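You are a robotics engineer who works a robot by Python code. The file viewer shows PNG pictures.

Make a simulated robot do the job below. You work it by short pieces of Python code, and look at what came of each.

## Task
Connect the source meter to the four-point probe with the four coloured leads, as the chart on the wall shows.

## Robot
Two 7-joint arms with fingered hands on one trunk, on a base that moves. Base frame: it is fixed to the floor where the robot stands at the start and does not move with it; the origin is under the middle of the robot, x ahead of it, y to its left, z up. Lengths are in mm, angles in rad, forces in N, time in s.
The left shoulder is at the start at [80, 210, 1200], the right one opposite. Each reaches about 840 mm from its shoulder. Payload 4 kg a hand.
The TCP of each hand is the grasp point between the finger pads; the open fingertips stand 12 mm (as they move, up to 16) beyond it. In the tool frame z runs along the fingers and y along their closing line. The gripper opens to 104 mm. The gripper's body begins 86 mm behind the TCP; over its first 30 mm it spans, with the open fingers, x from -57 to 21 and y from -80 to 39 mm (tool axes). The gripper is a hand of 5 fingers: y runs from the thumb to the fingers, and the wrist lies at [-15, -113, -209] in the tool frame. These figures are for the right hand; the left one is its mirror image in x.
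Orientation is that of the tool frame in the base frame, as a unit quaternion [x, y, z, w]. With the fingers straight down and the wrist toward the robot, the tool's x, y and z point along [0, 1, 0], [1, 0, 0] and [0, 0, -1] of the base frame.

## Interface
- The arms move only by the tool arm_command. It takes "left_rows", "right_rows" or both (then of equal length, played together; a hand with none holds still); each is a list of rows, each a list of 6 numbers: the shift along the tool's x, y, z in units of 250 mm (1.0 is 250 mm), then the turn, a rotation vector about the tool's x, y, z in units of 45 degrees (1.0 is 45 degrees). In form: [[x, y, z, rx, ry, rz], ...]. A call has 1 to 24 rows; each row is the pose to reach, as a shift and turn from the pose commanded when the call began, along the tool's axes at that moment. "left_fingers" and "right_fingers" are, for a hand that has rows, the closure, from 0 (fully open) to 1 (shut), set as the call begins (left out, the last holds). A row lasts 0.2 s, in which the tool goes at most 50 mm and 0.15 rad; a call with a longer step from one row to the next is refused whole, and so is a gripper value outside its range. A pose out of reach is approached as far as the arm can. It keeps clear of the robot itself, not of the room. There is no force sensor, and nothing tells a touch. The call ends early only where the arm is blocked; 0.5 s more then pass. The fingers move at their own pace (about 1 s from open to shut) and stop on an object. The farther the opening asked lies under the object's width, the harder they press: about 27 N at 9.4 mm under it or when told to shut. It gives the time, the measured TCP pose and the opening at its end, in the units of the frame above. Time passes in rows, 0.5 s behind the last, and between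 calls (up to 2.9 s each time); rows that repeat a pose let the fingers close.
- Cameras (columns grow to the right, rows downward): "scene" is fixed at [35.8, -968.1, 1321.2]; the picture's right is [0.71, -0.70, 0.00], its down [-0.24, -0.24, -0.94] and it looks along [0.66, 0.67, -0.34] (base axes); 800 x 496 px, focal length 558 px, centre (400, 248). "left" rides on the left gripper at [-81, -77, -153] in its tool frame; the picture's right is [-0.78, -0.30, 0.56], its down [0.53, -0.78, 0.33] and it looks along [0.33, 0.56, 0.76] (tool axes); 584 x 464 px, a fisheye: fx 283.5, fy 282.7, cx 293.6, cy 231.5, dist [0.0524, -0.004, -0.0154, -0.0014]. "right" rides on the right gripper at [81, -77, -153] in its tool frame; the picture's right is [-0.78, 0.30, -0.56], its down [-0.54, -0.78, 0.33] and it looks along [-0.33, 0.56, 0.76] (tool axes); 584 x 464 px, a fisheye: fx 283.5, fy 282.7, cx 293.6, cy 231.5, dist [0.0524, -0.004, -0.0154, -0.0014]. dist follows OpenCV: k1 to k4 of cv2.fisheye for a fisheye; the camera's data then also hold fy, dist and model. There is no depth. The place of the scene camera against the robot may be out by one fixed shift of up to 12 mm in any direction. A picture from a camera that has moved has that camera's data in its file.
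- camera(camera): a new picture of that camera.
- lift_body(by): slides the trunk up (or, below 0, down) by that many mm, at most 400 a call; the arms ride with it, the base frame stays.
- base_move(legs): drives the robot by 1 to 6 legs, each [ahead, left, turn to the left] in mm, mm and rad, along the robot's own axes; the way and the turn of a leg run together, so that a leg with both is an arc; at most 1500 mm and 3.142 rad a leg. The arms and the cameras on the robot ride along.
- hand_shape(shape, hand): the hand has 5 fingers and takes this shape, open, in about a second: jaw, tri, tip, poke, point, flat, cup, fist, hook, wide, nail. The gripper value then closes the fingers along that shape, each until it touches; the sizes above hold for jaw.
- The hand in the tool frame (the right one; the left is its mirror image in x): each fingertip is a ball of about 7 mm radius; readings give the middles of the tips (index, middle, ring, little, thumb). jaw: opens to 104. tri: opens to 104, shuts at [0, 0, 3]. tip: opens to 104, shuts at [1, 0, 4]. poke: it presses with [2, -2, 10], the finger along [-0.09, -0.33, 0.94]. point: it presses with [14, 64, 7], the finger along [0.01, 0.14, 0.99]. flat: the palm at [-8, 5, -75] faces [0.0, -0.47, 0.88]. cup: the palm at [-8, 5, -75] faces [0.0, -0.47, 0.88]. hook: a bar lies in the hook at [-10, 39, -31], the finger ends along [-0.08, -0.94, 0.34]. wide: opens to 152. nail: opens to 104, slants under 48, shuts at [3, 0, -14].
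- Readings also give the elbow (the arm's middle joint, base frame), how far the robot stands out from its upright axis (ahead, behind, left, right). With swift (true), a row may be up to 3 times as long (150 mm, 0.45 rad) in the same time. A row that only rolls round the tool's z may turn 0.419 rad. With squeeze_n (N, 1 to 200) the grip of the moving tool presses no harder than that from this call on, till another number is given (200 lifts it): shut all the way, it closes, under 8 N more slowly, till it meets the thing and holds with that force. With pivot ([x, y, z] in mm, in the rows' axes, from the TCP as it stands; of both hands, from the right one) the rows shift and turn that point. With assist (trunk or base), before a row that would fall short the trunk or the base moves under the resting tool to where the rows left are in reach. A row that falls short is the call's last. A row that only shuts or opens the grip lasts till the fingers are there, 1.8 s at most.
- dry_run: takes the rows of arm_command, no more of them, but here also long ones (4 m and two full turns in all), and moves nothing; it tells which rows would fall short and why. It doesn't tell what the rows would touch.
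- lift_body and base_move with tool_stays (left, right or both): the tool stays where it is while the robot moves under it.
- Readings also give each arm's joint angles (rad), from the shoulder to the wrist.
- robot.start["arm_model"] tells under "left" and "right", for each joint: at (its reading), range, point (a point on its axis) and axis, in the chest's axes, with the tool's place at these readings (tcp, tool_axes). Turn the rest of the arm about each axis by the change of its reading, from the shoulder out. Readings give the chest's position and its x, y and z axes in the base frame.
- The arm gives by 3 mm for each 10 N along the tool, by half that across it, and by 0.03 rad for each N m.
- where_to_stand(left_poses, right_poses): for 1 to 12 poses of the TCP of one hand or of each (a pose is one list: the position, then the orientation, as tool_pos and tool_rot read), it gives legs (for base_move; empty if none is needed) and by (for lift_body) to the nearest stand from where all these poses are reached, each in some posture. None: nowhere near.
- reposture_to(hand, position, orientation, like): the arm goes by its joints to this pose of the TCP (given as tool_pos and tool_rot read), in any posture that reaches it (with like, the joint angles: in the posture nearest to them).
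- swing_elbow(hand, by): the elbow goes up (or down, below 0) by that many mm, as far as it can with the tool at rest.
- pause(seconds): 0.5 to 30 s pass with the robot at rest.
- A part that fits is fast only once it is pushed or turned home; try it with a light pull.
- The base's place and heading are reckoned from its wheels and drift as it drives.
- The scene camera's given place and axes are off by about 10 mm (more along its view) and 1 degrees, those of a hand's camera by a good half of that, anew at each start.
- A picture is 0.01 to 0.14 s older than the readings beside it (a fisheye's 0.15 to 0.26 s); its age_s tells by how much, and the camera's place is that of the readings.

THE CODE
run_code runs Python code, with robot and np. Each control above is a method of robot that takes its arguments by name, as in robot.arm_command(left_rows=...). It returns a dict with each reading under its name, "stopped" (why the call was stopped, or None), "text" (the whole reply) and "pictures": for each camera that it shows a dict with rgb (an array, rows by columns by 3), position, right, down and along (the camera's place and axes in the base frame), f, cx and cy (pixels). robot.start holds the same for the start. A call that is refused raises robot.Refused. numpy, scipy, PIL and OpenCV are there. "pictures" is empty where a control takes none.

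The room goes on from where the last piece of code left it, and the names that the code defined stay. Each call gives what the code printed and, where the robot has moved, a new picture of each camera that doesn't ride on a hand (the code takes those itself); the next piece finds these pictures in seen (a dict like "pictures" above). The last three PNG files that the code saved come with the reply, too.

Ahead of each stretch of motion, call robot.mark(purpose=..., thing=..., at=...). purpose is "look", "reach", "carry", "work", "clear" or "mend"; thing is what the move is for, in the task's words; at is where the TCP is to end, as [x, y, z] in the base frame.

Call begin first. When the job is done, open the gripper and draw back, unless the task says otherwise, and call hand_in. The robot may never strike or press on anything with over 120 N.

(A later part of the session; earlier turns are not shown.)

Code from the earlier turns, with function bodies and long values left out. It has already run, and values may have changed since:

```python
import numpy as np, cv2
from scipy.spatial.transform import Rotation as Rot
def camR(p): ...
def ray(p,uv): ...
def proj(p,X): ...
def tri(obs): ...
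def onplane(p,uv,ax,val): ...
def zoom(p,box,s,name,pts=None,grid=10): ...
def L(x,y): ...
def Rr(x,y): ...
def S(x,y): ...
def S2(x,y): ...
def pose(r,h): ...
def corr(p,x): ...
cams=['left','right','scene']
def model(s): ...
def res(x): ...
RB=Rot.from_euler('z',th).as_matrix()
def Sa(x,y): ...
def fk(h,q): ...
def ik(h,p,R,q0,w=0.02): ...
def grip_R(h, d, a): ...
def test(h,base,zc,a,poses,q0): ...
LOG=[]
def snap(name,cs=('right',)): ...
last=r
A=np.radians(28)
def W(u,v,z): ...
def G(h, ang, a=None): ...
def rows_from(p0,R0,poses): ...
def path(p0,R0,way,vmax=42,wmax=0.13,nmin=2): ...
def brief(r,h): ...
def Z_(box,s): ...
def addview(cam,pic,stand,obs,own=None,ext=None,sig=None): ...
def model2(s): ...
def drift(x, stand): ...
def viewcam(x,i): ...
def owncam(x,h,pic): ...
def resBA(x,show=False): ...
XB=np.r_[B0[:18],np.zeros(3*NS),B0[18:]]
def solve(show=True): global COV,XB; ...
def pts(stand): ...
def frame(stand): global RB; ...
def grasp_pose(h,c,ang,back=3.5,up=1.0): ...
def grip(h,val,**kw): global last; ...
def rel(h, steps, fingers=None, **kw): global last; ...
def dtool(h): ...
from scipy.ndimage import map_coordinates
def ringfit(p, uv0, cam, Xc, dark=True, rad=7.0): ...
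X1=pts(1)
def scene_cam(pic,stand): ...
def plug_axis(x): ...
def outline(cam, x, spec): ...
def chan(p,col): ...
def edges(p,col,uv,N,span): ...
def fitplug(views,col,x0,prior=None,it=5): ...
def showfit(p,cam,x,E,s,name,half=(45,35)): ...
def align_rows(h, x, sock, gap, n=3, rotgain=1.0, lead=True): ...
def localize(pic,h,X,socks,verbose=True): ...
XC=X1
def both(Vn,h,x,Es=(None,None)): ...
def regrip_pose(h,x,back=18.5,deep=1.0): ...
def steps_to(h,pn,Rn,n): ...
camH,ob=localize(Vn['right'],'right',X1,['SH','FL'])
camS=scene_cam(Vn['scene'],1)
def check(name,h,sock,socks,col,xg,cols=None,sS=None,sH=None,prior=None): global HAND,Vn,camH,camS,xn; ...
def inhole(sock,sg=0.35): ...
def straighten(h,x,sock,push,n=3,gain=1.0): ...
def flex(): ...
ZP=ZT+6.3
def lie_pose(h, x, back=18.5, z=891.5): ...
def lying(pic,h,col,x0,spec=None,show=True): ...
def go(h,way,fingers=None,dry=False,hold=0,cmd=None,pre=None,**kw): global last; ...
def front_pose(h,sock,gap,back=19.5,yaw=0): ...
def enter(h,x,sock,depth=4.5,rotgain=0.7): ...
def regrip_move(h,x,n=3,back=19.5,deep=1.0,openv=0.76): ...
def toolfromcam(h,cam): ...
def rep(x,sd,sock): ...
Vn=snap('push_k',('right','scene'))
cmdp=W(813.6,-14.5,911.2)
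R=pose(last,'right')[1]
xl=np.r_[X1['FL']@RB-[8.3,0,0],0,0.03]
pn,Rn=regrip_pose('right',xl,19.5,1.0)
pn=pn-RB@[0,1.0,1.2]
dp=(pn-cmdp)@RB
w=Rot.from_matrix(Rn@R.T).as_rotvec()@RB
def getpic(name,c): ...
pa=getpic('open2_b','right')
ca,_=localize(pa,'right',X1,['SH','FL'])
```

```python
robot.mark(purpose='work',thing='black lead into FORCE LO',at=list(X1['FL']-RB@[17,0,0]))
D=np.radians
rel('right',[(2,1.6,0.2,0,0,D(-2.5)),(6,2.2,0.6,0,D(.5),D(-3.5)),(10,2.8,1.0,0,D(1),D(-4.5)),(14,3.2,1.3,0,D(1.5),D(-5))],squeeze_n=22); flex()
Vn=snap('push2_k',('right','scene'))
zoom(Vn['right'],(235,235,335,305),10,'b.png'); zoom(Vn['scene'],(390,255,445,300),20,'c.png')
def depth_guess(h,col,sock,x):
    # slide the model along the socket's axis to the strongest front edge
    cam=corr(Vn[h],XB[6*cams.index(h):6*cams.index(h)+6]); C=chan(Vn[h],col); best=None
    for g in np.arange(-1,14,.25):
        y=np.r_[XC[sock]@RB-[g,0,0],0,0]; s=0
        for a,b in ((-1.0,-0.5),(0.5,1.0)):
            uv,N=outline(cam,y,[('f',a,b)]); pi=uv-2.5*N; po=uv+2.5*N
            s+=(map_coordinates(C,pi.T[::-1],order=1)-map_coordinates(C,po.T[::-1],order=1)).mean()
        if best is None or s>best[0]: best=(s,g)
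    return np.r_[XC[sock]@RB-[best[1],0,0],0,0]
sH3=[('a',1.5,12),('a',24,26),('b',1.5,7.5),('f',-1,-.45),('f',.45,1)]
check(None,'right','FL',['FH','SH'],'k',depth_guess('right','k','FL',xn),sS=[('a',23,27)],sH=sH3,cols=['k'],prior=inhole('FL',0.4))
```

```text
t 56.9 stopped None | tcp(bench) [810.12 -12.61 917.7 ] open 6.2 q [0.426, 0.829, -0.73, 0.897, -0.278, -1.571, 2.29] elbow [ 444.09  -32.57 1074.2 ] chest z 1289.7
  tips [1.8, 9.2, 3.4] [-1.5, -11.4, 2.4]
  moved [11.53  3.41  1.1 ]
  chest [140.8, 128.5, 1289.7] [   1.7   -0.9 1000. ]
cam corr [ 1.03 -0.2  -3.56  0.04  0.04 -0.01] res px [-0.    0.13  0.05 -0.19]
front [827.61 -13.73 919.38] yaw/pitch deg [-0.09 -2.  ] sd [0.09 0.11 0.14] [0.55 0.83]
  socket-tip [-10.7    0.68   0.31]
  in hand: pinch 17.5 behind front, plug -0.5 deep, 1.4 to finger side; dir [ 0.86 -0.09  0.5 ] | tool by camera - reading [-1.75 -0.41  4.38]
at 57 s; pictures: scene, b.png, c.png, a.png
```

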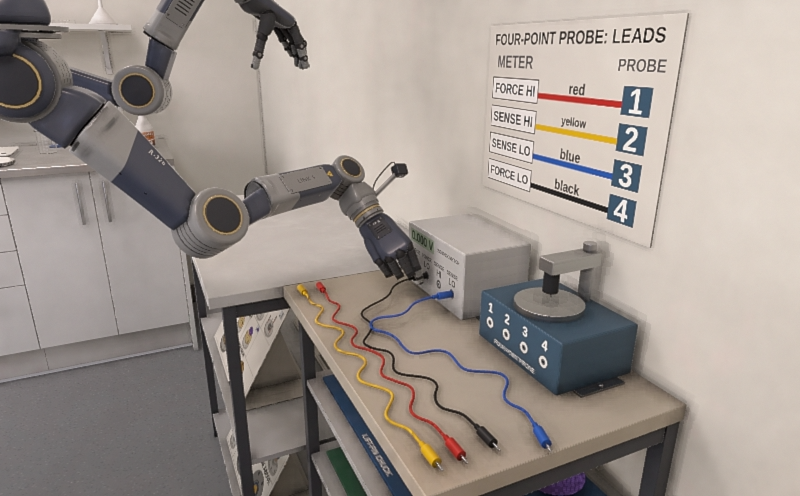

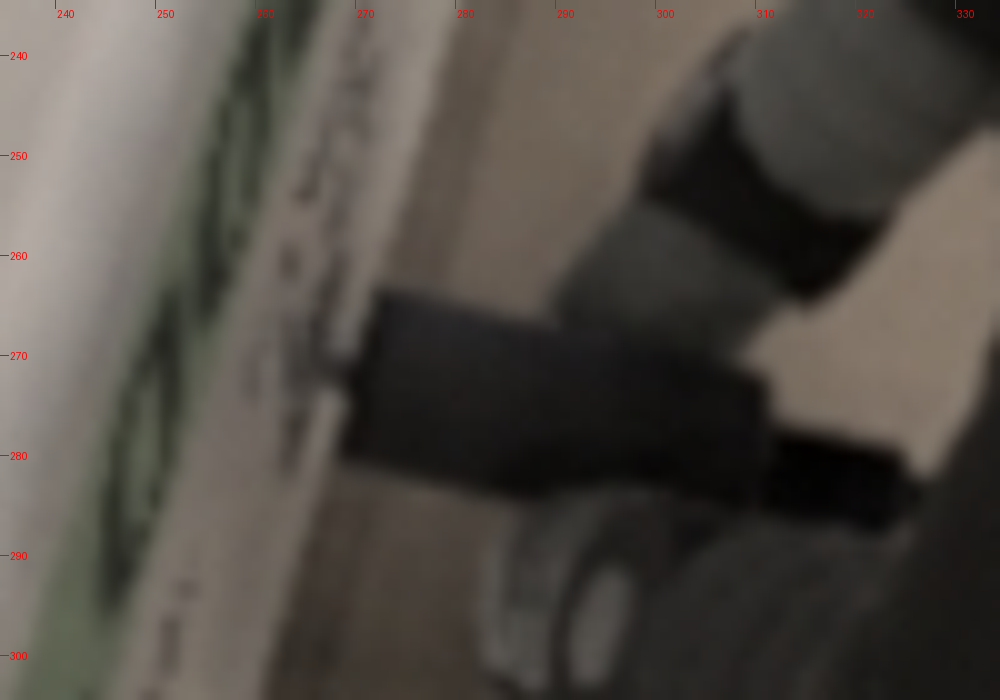

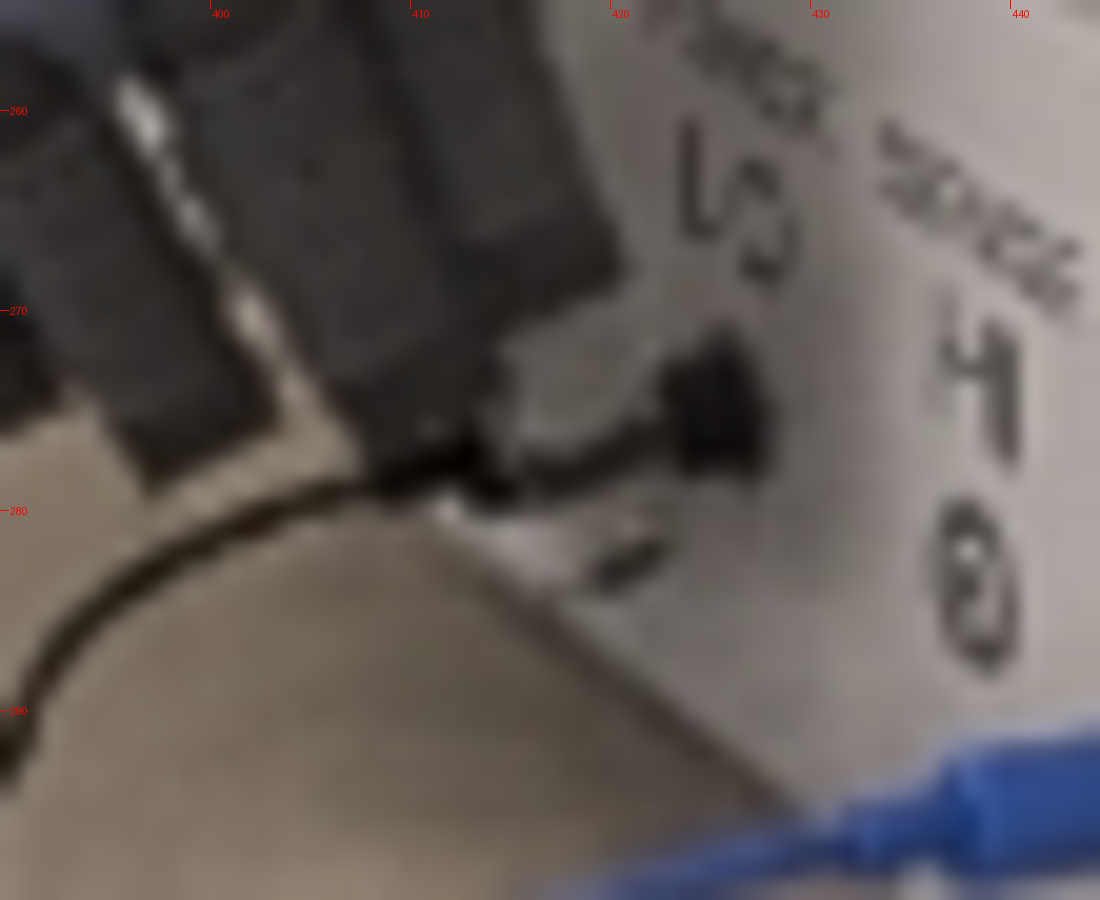

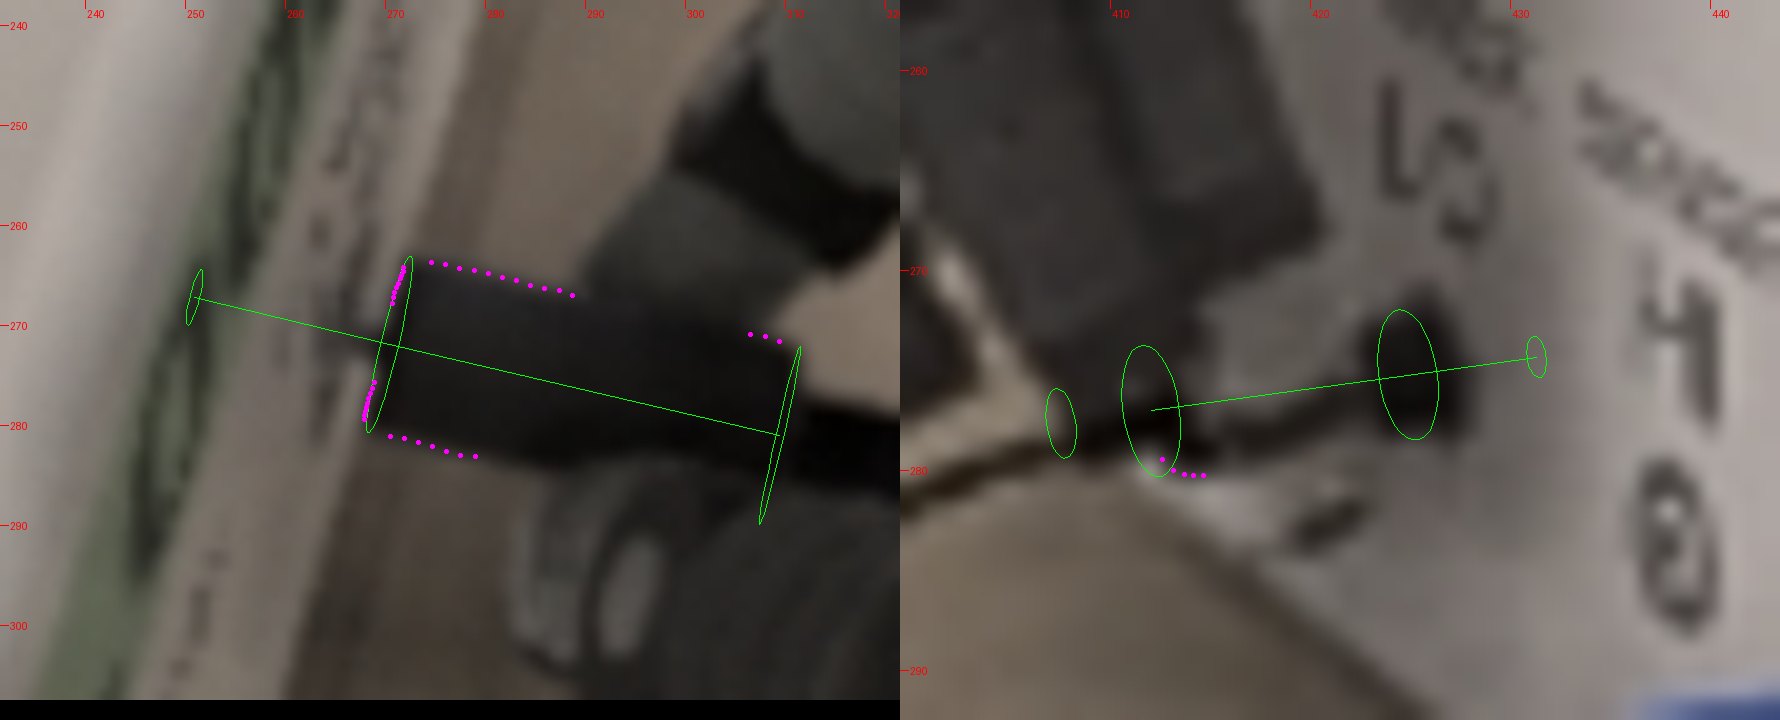

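```python
rel('right',[(3.5,0.2,-0.1),(7,0.4,-0.1)]); flex()
check('home_k','right','FL',['FH'],'k',np.r_[X1['FL']@RB-[0.5,0,0],0,0],sS=[('a',23,27)],sH=sH3,cols=['k'],prior=inhole('FL',0.4))
zoom(Vn['right'],(235,235,335,305),10,'b.png')
```

```text
t 57.6 stopped None | tcp(bench) [812.49 -12.39 916.5 ] open 6.2 q [0.412, 0.848, -0.723, 0.859, -0.269, -1.56, 2.292] elbow [ 443.8   -28.53 1079.4 ] chest z 1290.1
  tips [1.8, 9.2, 3.4] [-2.9, -10.5, 2.1]
  moved [ 2.37  0.22 -1.2 ]
  chest [139.4, 128.6, 1290.1] [   0.2   -0.3 1000. ]
cam corr [ 0.36  0.94 -0.2  -0.04  0.02 -0.01] res px [0.02 0.04]
front [830.85 -12.1  919.06] yaw/pitch deg [-0.27  0.22] sd [0.09 0.16 0.23] [0.59 0.9 ]
  socket-tip [-13.95  -0.91   0.09]
  in hand: pinch 16.9 behind front, plug 3.2 deep, -0.1 to finger side; dir [ 0.88 -0.09  0.46] | tool by camera - reading [-0.37 -0.45  0.87]
at 58 s; pictures: scene, a.png, b.png
```

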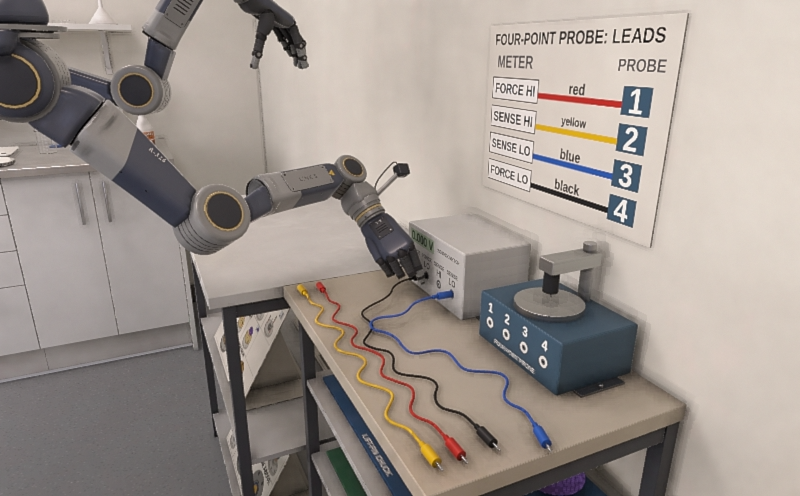

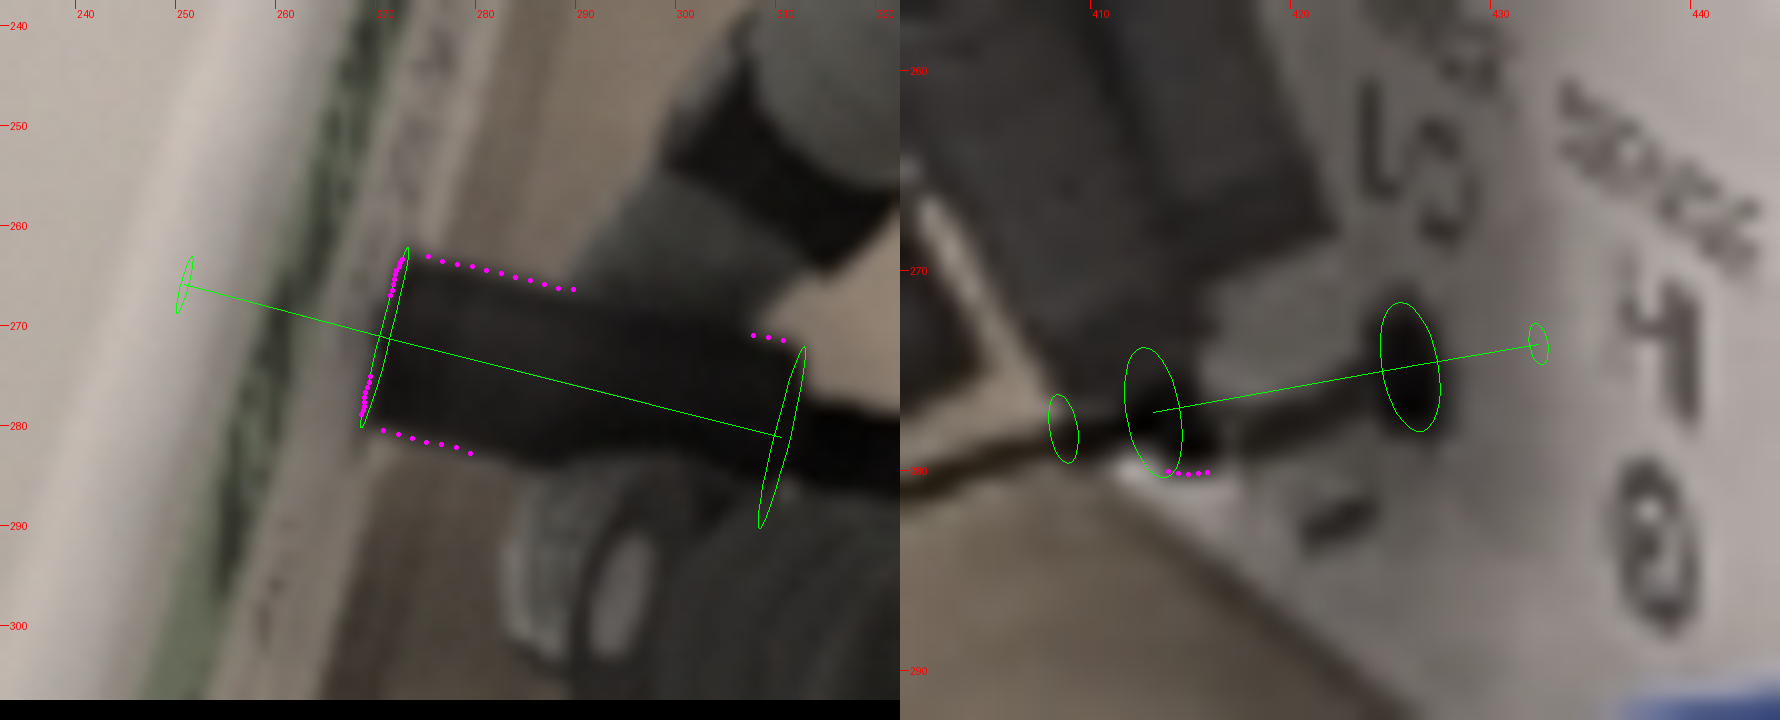

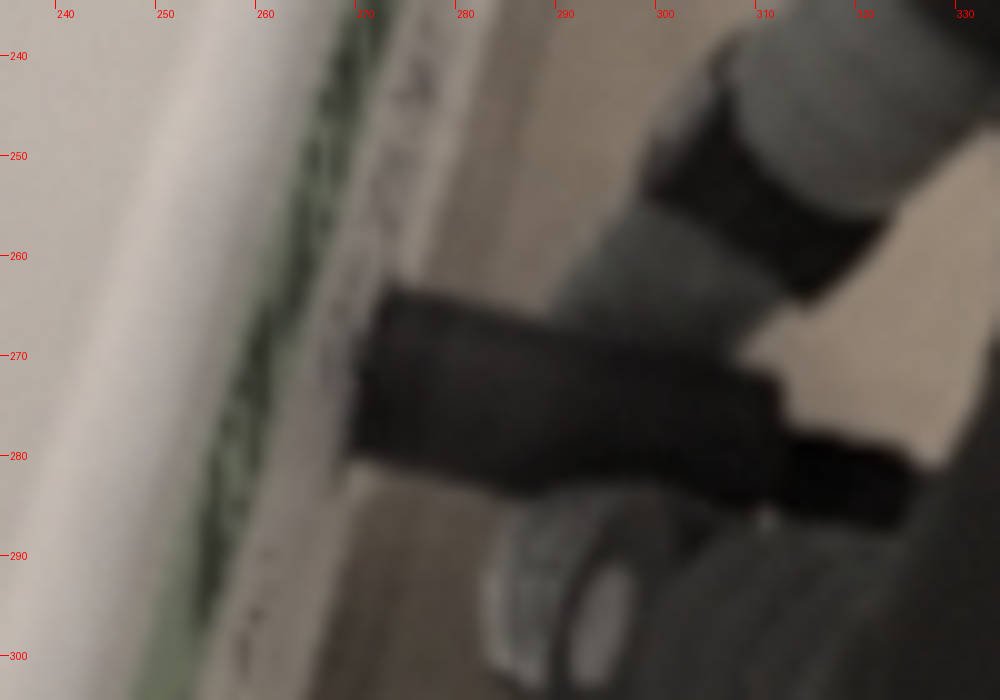

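```python
rel('right',[(-7,0,0),(-11.5,0,0)]); flex()
check('pull_k','right','FL',['FH'],'k',np.r_[X1['FL']@RB-[0.5,0,0],0,0],sS=[('a',23,27)],sH=sH3,cols=['k'],prior=inhole('FL',0.4))
```

```text
t 58.3 stopped None | tcp(bench) [809.1 -13.3 916.5] open 5.8 q [0.429, 0.819, -0.728, 0.915, -0.286, -1.573, 2.29] elbow [ 441.7   -31.84 1073.7 ] chest z 1289.3
  tips [1.8, 9.2, 3.4] [-0.9, -11.6, 2.4]
  moved [-3.39 -0.91  0.  ]
  chest [144.4, 127.4, 1289.3] [   3.1   -1.6 1000. ]
cam corr [-0.06 -0.07  0.02  0.   -0.    0.  ] res px [-0. -0.]
front [830.9  -12.23 919.04] yaw/pitch deg [-0.44 -0.15] sd [0.1  0.17 0.26] [0.62 0.98]
  socket-tip [-14.    -0.74   0.2 ]
  in hand: pinch 17.7 behind front, plug 3.0 deep, 0.8 to finger side; dir [ 0.87 -0.08  0.48] | tool by camera - reading [2.25 1.31 1.16]
at 58 s; pictures: scene, a.png
```

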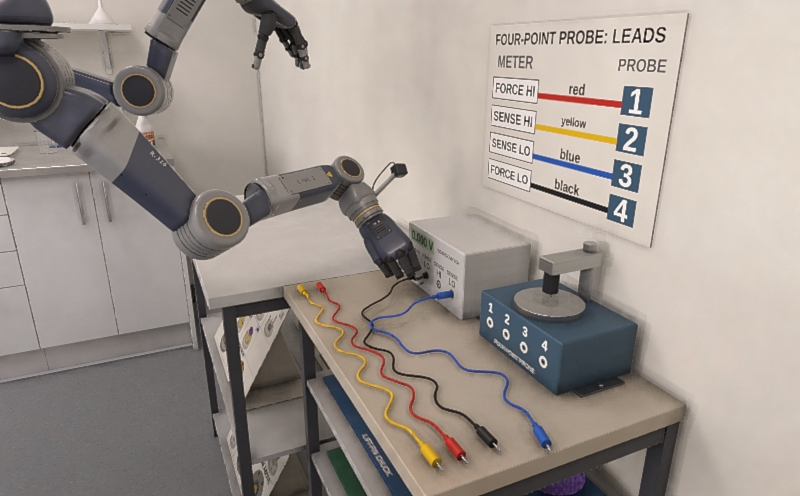

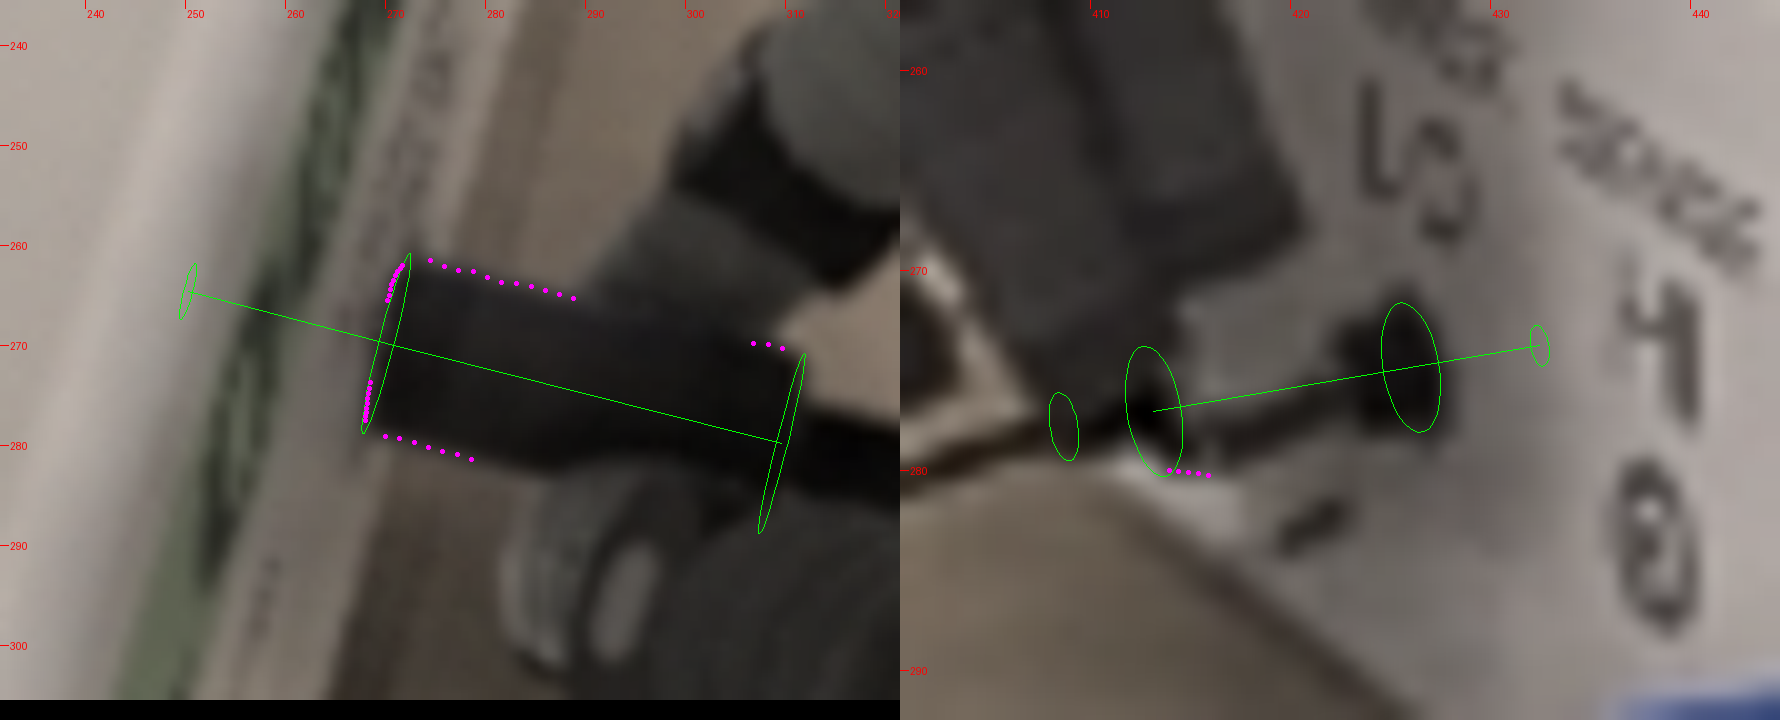

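```python
xr=lying(getpic('grip_k','right'),'right','r',np.r_[(X1['rLf']@RB)[:2]+[-1.5,1],ZP,np.pi/2,0],show=False)
gp,gR=lie_pose('right',xr,19.5); print(gp@RB)
def leave_to(h,gp,gR,mid,openv=0.78,thing=''):
    p,R=pose(last,h)
    robot.mark(purpose='reach',thing=thing,at=list(gp))
    go(h,[(p+RB@[-10,0,28],R),mid,(gp+[0,0,22],gR)],vmax=35,pre=[(p,R)],fingers=openv)
leave_to('right',gp,gR,(W(715,50,960),G('right',np.pi/4)),thing='red lead, meter end')
Vn=snap('hov_r',('right','scene'))
xr=lying(Vn['right'],'right','r',xr); zoom(Vn['right'],(0,0,584,464),2,'b.png',grid=20)
```

```text
lying [646.5 101.  888.8] 90.55292419198602 rms 0.10464791668777397
[647.61  79.77 891.5 ]
t 63.8 stopped None | tcp(bench) [647.11  81.25 914.8 ] open 23.8 q [1.417, 0.257, -1.143, 1.73, 0.588, -1.115, 0.236] elbow [251.59 -70.95 995.7 ] chest z 1290.0
  tips [0.6, 19.1, 4.2] [0.1, -19.7, 2.9]
  rows 21 err [-0.5   1.48  1.3 ] [-0.25 -0.18  0.28]
lying [646.35 101.58 888.8 ] 88.29386825722696 rms 0.20829397130500973
at 64 s; pictures: scene, a.png, b.png
```

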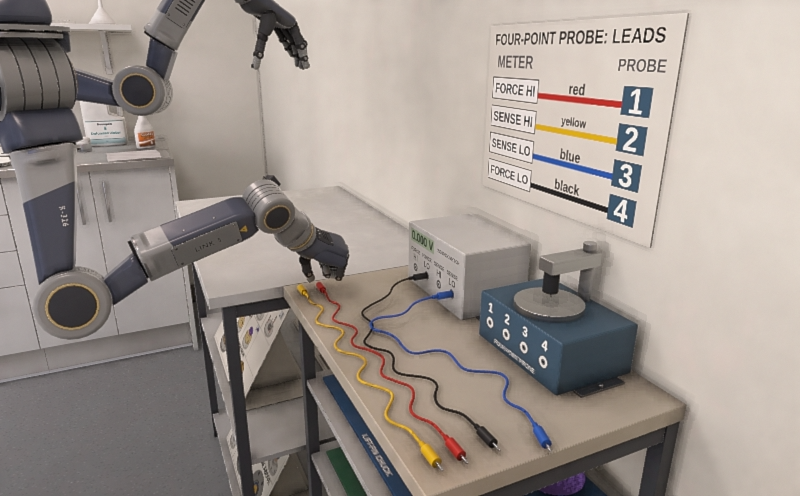

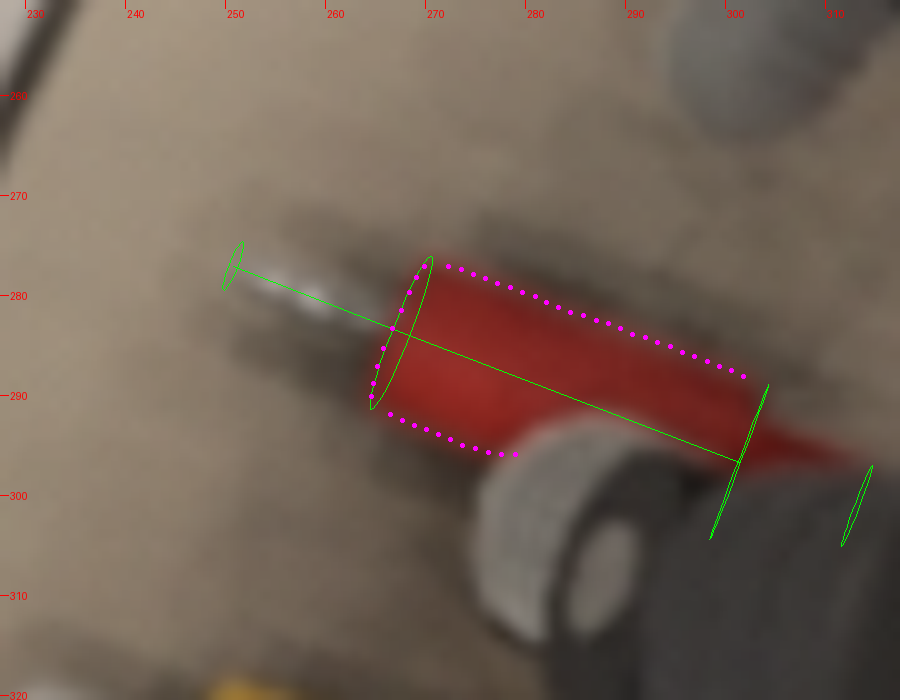

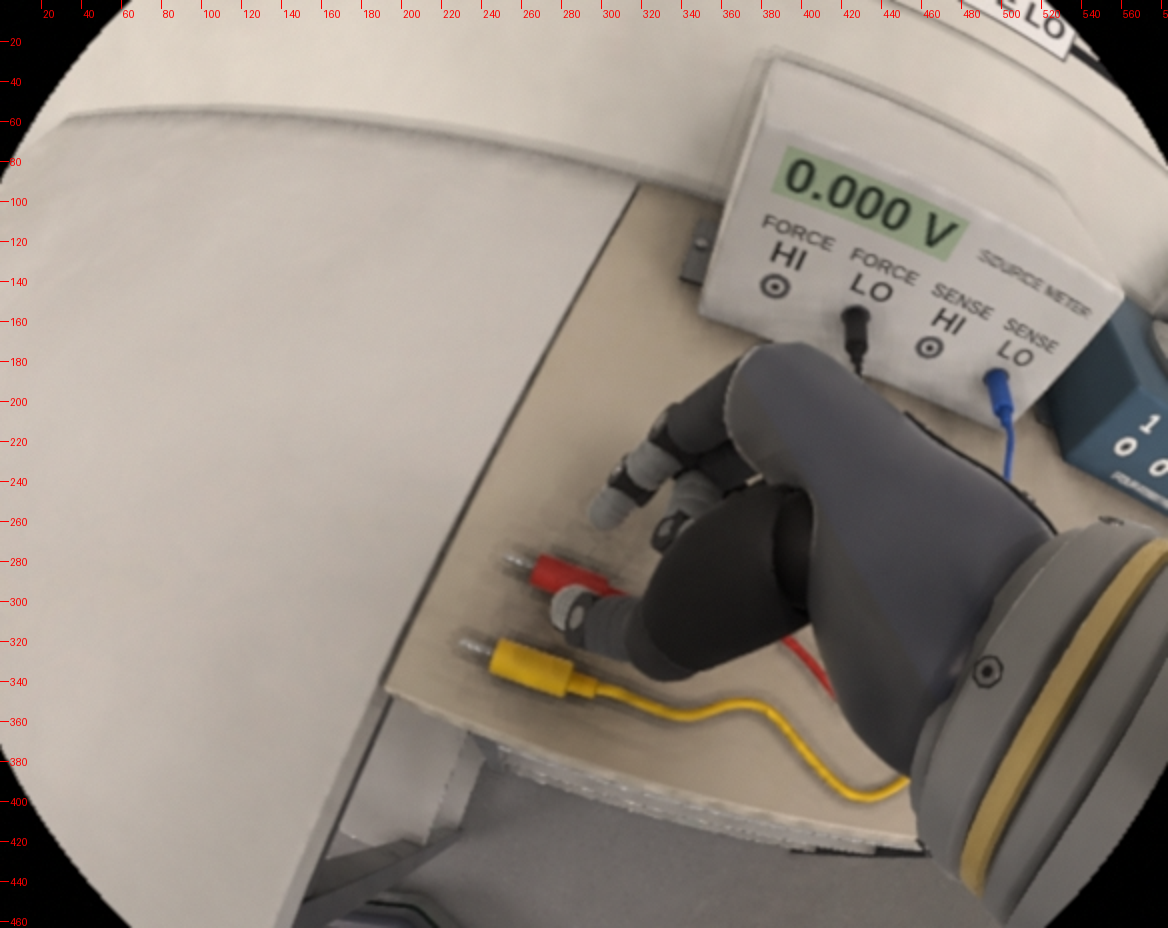

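```python
LSPEC=[('a',1.5,26),('b',1.5,7),('f',-1,1)]
xr=lying(Vn['right'],'right','r',xr,spec=LSPEC,show=False)
gp,gR=lie_pose('right',xr,back=19.5,z=890.0)
go('right',[(gp,gR)],vmax=14)
grip('right',1.0,squeeze_n=6)
Vn=snap('grip_r',('right',))
zoom(Vn['right'],(230,220,360,350),8,'a.png')
```

```text
lying [646.3  101.58 888.8 ] 88.35919437308934 rms 0.11565609643706418
t 64.7 stopped None | tcp(bench) [646.46  79.53 892.3 ] open 24.4 q [1.443, 0.183, -1.143, 1.689, 0.541, -1.058, 0.199] elbow [237.54 -54.97 994.5 ] chest z 1290.0
  tips [0.6, 19.1, 4.2] [1.4, -19.9, 2.8]
  rows 2 err [-0.14 -0.8   2.3 ] [ 0.08 -0.08 -0.05]
t 66.2 stopped None | tcp(bench) [646.72  80.26 891.7 ] open 11.0 q [1.443, 0.18, -1.141, 1.689, 0.539, -1.056, 0.199] elbow [236.5  -50.03 995.1 ] chest z 1289.9
  tips [1.7, 11.0, 3.5] [1.6, -11.4, 1.8]
at 66 s; pictures: scene, a.png
```

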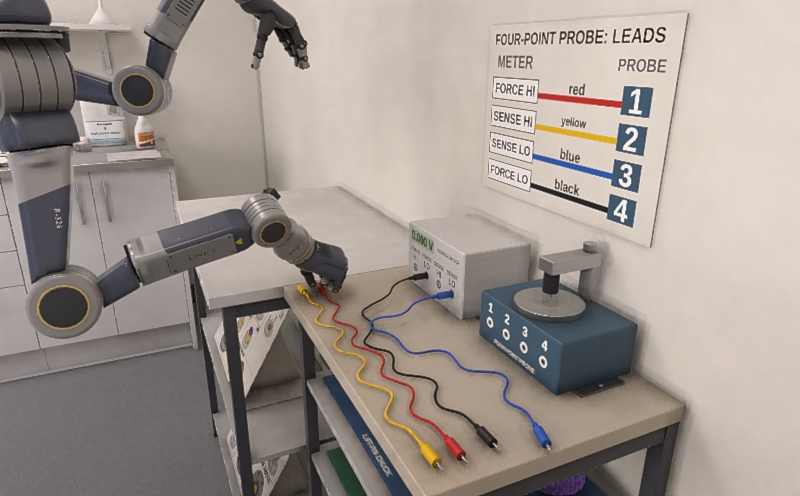

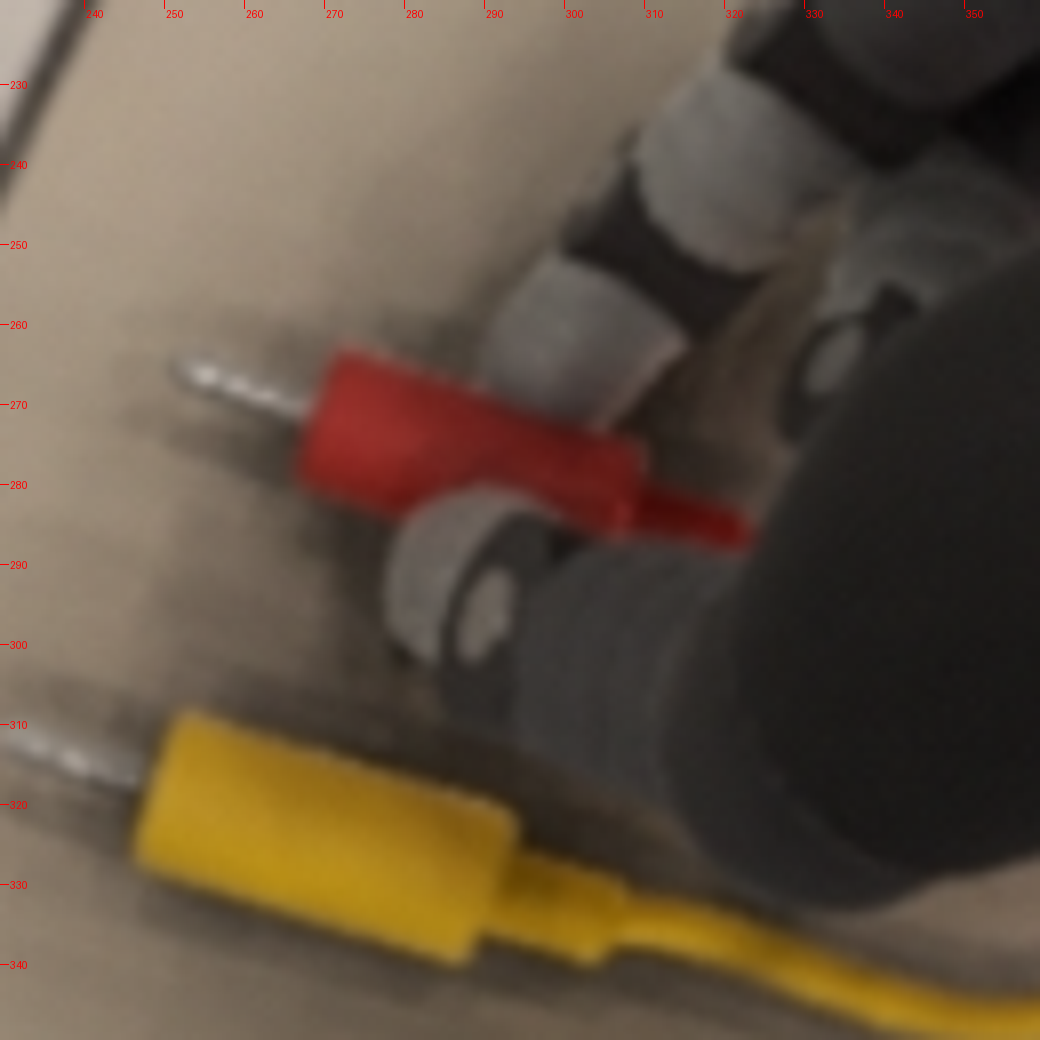

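```python
tp,tR=front_pose('right','FH',12); print(tp@RB)
robot.mark(purpose='carry',thing='red lead, meter end',at=list(tp))
go('right',[(W(705,66,928),G('right',np.pi/4)),(tp-RB@[12,0,0],tR),(tp,tR)],cmd=(gp,gR),pre=[(gp+[0,0,9],gR),(gp+[0,0,20],gR)],vmax=30)
sS4=[('a',0,2),('b',0,1),('f',-1.2,1.2),('a',22,26)]
check('pre_r','right','FH',['FH'],'r',np.r_[X1['FH']@RB-[26,0,0],-0.02,0.02],sS=sS4)
```

```text
[782.66  35.   923.3 ]
t 70.6 stopped None | tcp(bench) [783.12  34.84 922.3 ] open 11.8 q [0.4, 0.759, -0.77, 1.058, -0.288, -1.649, 2.276] elbow [ 425.3   -28.82 1063.1 ] chest z 1289.6
  tips [0.8, 11.3, 3.8] [1.6, -11.4, 1.8]
  rows 20 err [ 0.47 -0.15 -1.  ] [ 0.23  0.08 -0.16]
cam corr [-1.81  1.18 -0.23 -0.05 -0.06 -0.  ] res px [-0.05  0.05]
front [804.74  35.91 918.88] yaw/pitch deg [2.33 2.98] sd [0.12 0.17 0.35] [0.66 1.19]
  socket-tip [12.19 -1.48 -0.4 ]
  in hand: pinch 17.7 behind front, plug -3.1 deep, 0.8 to finger side; dir [ 0.9  -0.04  0.43] | tool by camera - reading [2.06 0.18 0.31]
front [805.    35.99 918.65] yaw/pitch deg [3.39 3.15] sd [0.12 0.21 0.38] [0.69 1.17]
  socket-tip [11.95 -1.82 -0.21]
  in hand: pinch 17.9 behind front, plug -3.4 deep, 1.0 to finger side; dir [ 0.9  -0.06  0.42] | tool by camera - reading [2.06 0.18 0.31]
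at 71 s; pictures: scene, a.png
```

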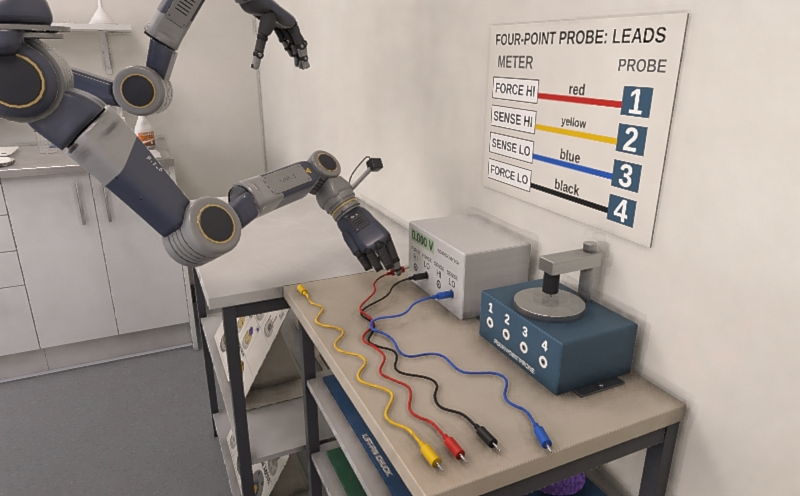

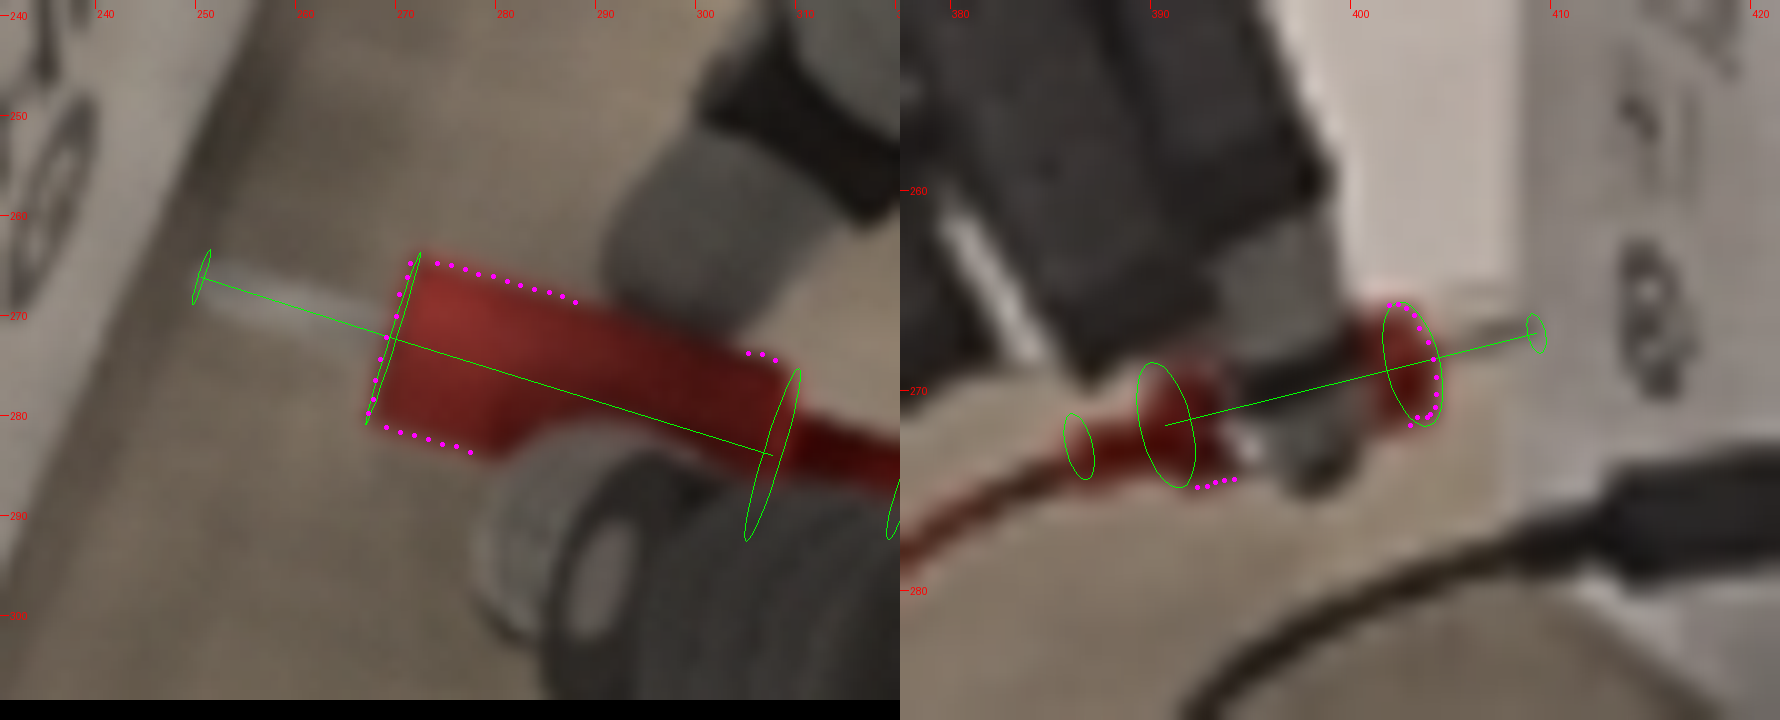

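```python
robot.mark(purpose='work',thing='red lead into FORCE HI',at=list(X1['FH']-RB@[17,0,0]))
enter('right',xn,'FH',depth=4.0)
check('in_r','right','FH',['FH'],'r',np.r_[X1['FH']@RB-[11.5,0,0],0,0.05],sS=[('a',0,2),('b',0,1),('a',22,26)],cols=['r'])
```

```text
align [16.16 -0.41  1.03] [ 0.    2.15 -2.  ]
t 72.1 stopped None | tcp(bench) [798.93  34.06 923.1 ] open 11.7 q [0.347, 0.838, -0.731, 0.925, -0.248, -1.644, 2.278] elbow [ 448.09  -16.56 1077.9 ] chest z 1289.6
  tips [1.3, 11.2, 4.7] [2.0, -11.3, 2.0]
  moved [15.8  -0.79  0.8 ]
  chest [144.2, 127.2, 1289.6] [   3.1   -1.2 1000. ]
cam corr [-0.01  0.13 -0.02 -0.01 -0.   -0.  ] res px [-0.    0.01]
front [818.73  34.23 919.07] yaw/pitch deg [2.96 4.71] sd [0.18 0.22 0.46] [0.74 1.4 ]
  socket-tip [-1.77  0.04 -1.02]
  in hand: pinch 17.3 behind front, plug -5.1 deep, 1.6 to finger side; dir [ 0.93 -0.09  0.36] | tool by camera - reading [0.38 0.   1.28]
at 72 s; pictures: scene, a.png
```

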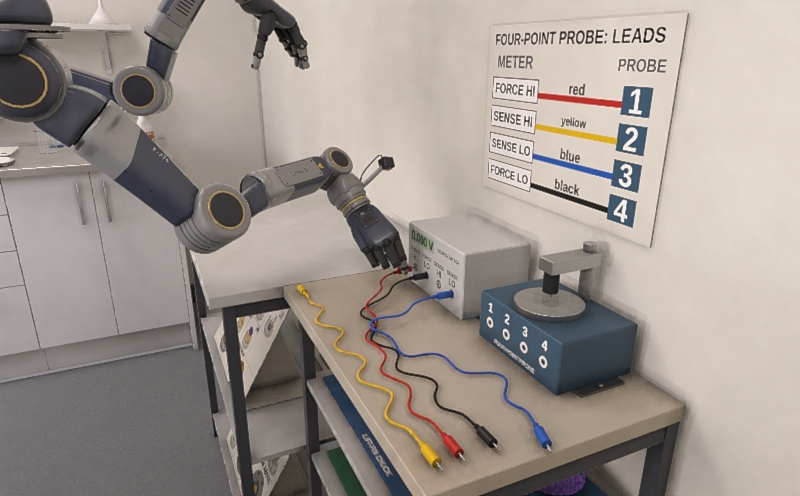

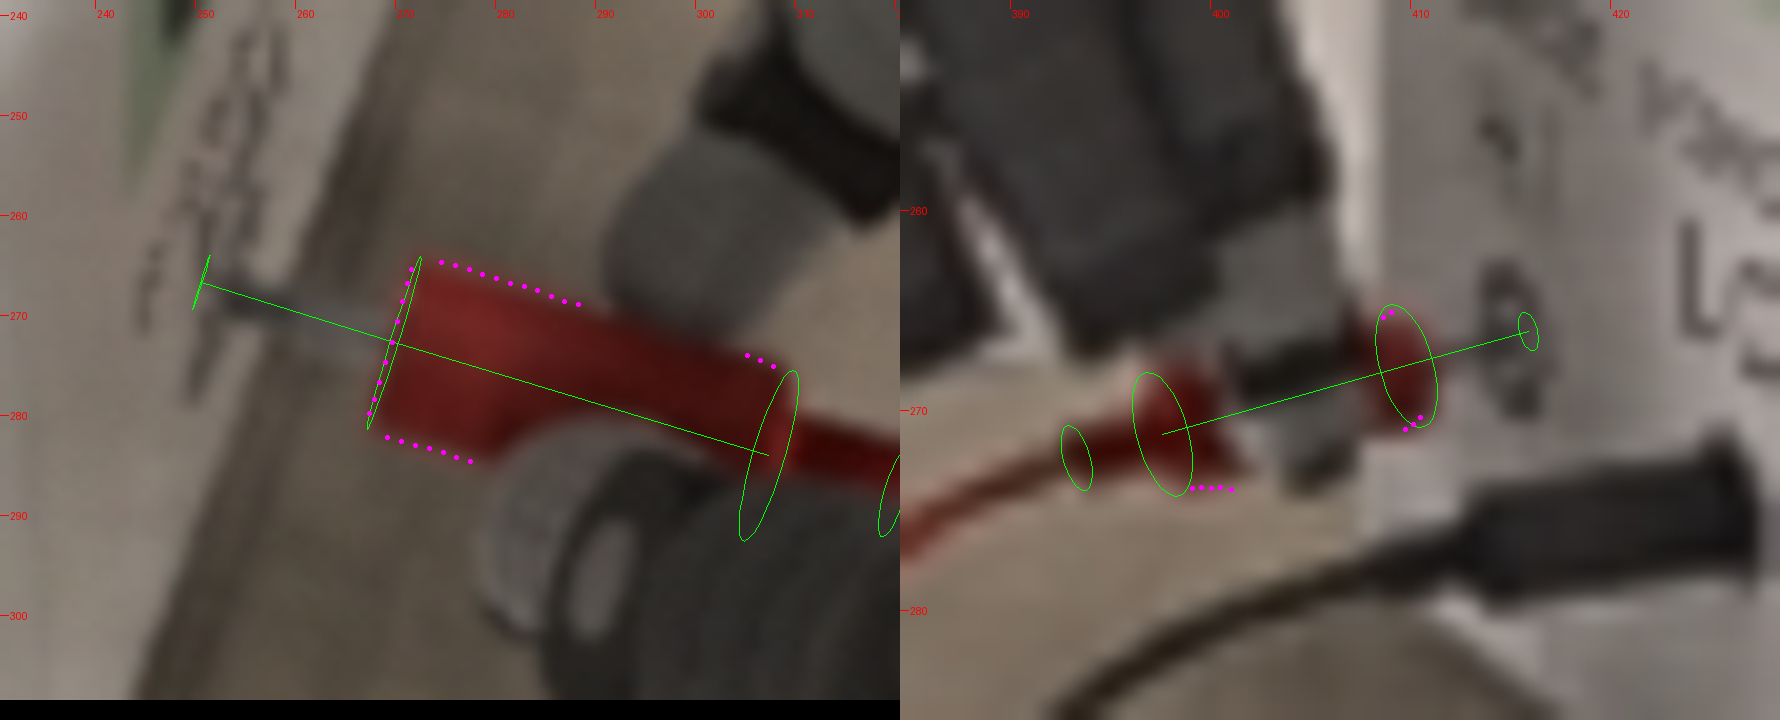

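```python
def regrip_pose(h,x,back=19.5,deep=1.0,frac=0.4):
    c,d=plug_axis(x); s=1 if h=='right' else -1
    R=G(h,x[3]*0.5,A+frac*x[4]); up=np.cross(d,np.cross([0,0,1.],d)); up/=np.linalg.norm(up)
    return c-back*d-deep*up-R@np.array([0.8*s,-0.9,2.2]),R
def drooped(sock,depth,yaw,pitch):
    d=np.array([np.cos(pitch)*np.cos(yaw),np.cos(pitch)*np.sin(yaw),np.sin(pitch)])
    return np.r_[XC[sock]@RB-(14-depth)*d,yaw,pitch]
def regrip_move(h,x,lag=1.5,n=2,back=19.5,deep=1.0,openv=0.78):
    pn,Rn=regrip_pose(h,x,back,deep); p,R=toolfromcam(h,camH); p=(p+pose(last,h)[0])/2+RB@[lag,0,0]
    dp=(pn-p)@RB; w=Rot.from_matrix(Rn@R.T).as_rotvec()@RB; print('regrip',dp,np.degrees(w))
    rel(h,[np.zeros(6)]+[np.r_[dp,w]*(i+1)/n for i in range(n)],fingers=openv)
xp=drooped('FH',2.1,D(3),D(9))
regrip_move('right',xp)
sH4=[('a',1.5,26),('b',1.5,20),('f',-1,-.45),('f',.45,1),('r',-1.2,-0.7),('r',0.7,1.2)]
check('re_r','right','FH',['FH'],'r',xp,sS=[('b',0,2),('a',23,27)],sH=sH4,cols=['r'],prior=inhole('FH',0.5))
zoom(Vn['scene'],(380,245,435,290),20,'c.png')
```

```text
regrip [-2.34 -1.63 -8.98] [-0.36 -5.62  3.57]
t 73.9 stopped None | tcp(bench) [795.81  33.26 914.3 ] open 21.7 q [0.412, 0.738, -0.784, 1.037, -0.328, -1.56, 2.306] elbow [ 422.27  -27.79 1059.2 ] chest z 1289.7
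  tips [0.0, 18.0, 3.7] [-0.9, -18.5, 3.4]
  moved [-3.11 -0.8  -8.8 ]
cam corr [-2.39  9.59 -0.17 -0.06 -0.06 -0.01] res px [-0.05  0.05]
front [819.42  34.18 916.86] yaw/pitch deg [ 1.55 12.26] sd [0.07 0.18 0.2 ] [0.65 0.61]
  socket-tip [-2.2   0.44 -0.63]
  in hand: pinch 24.8 behind front, plug 2.5 deep, 8.3 to finger side; dir [0.94 0.   0.33] | tool by camera - reading [-2.1   7.6  -3.73]
at 74 s; pictures: scene, a.png, c.png
```

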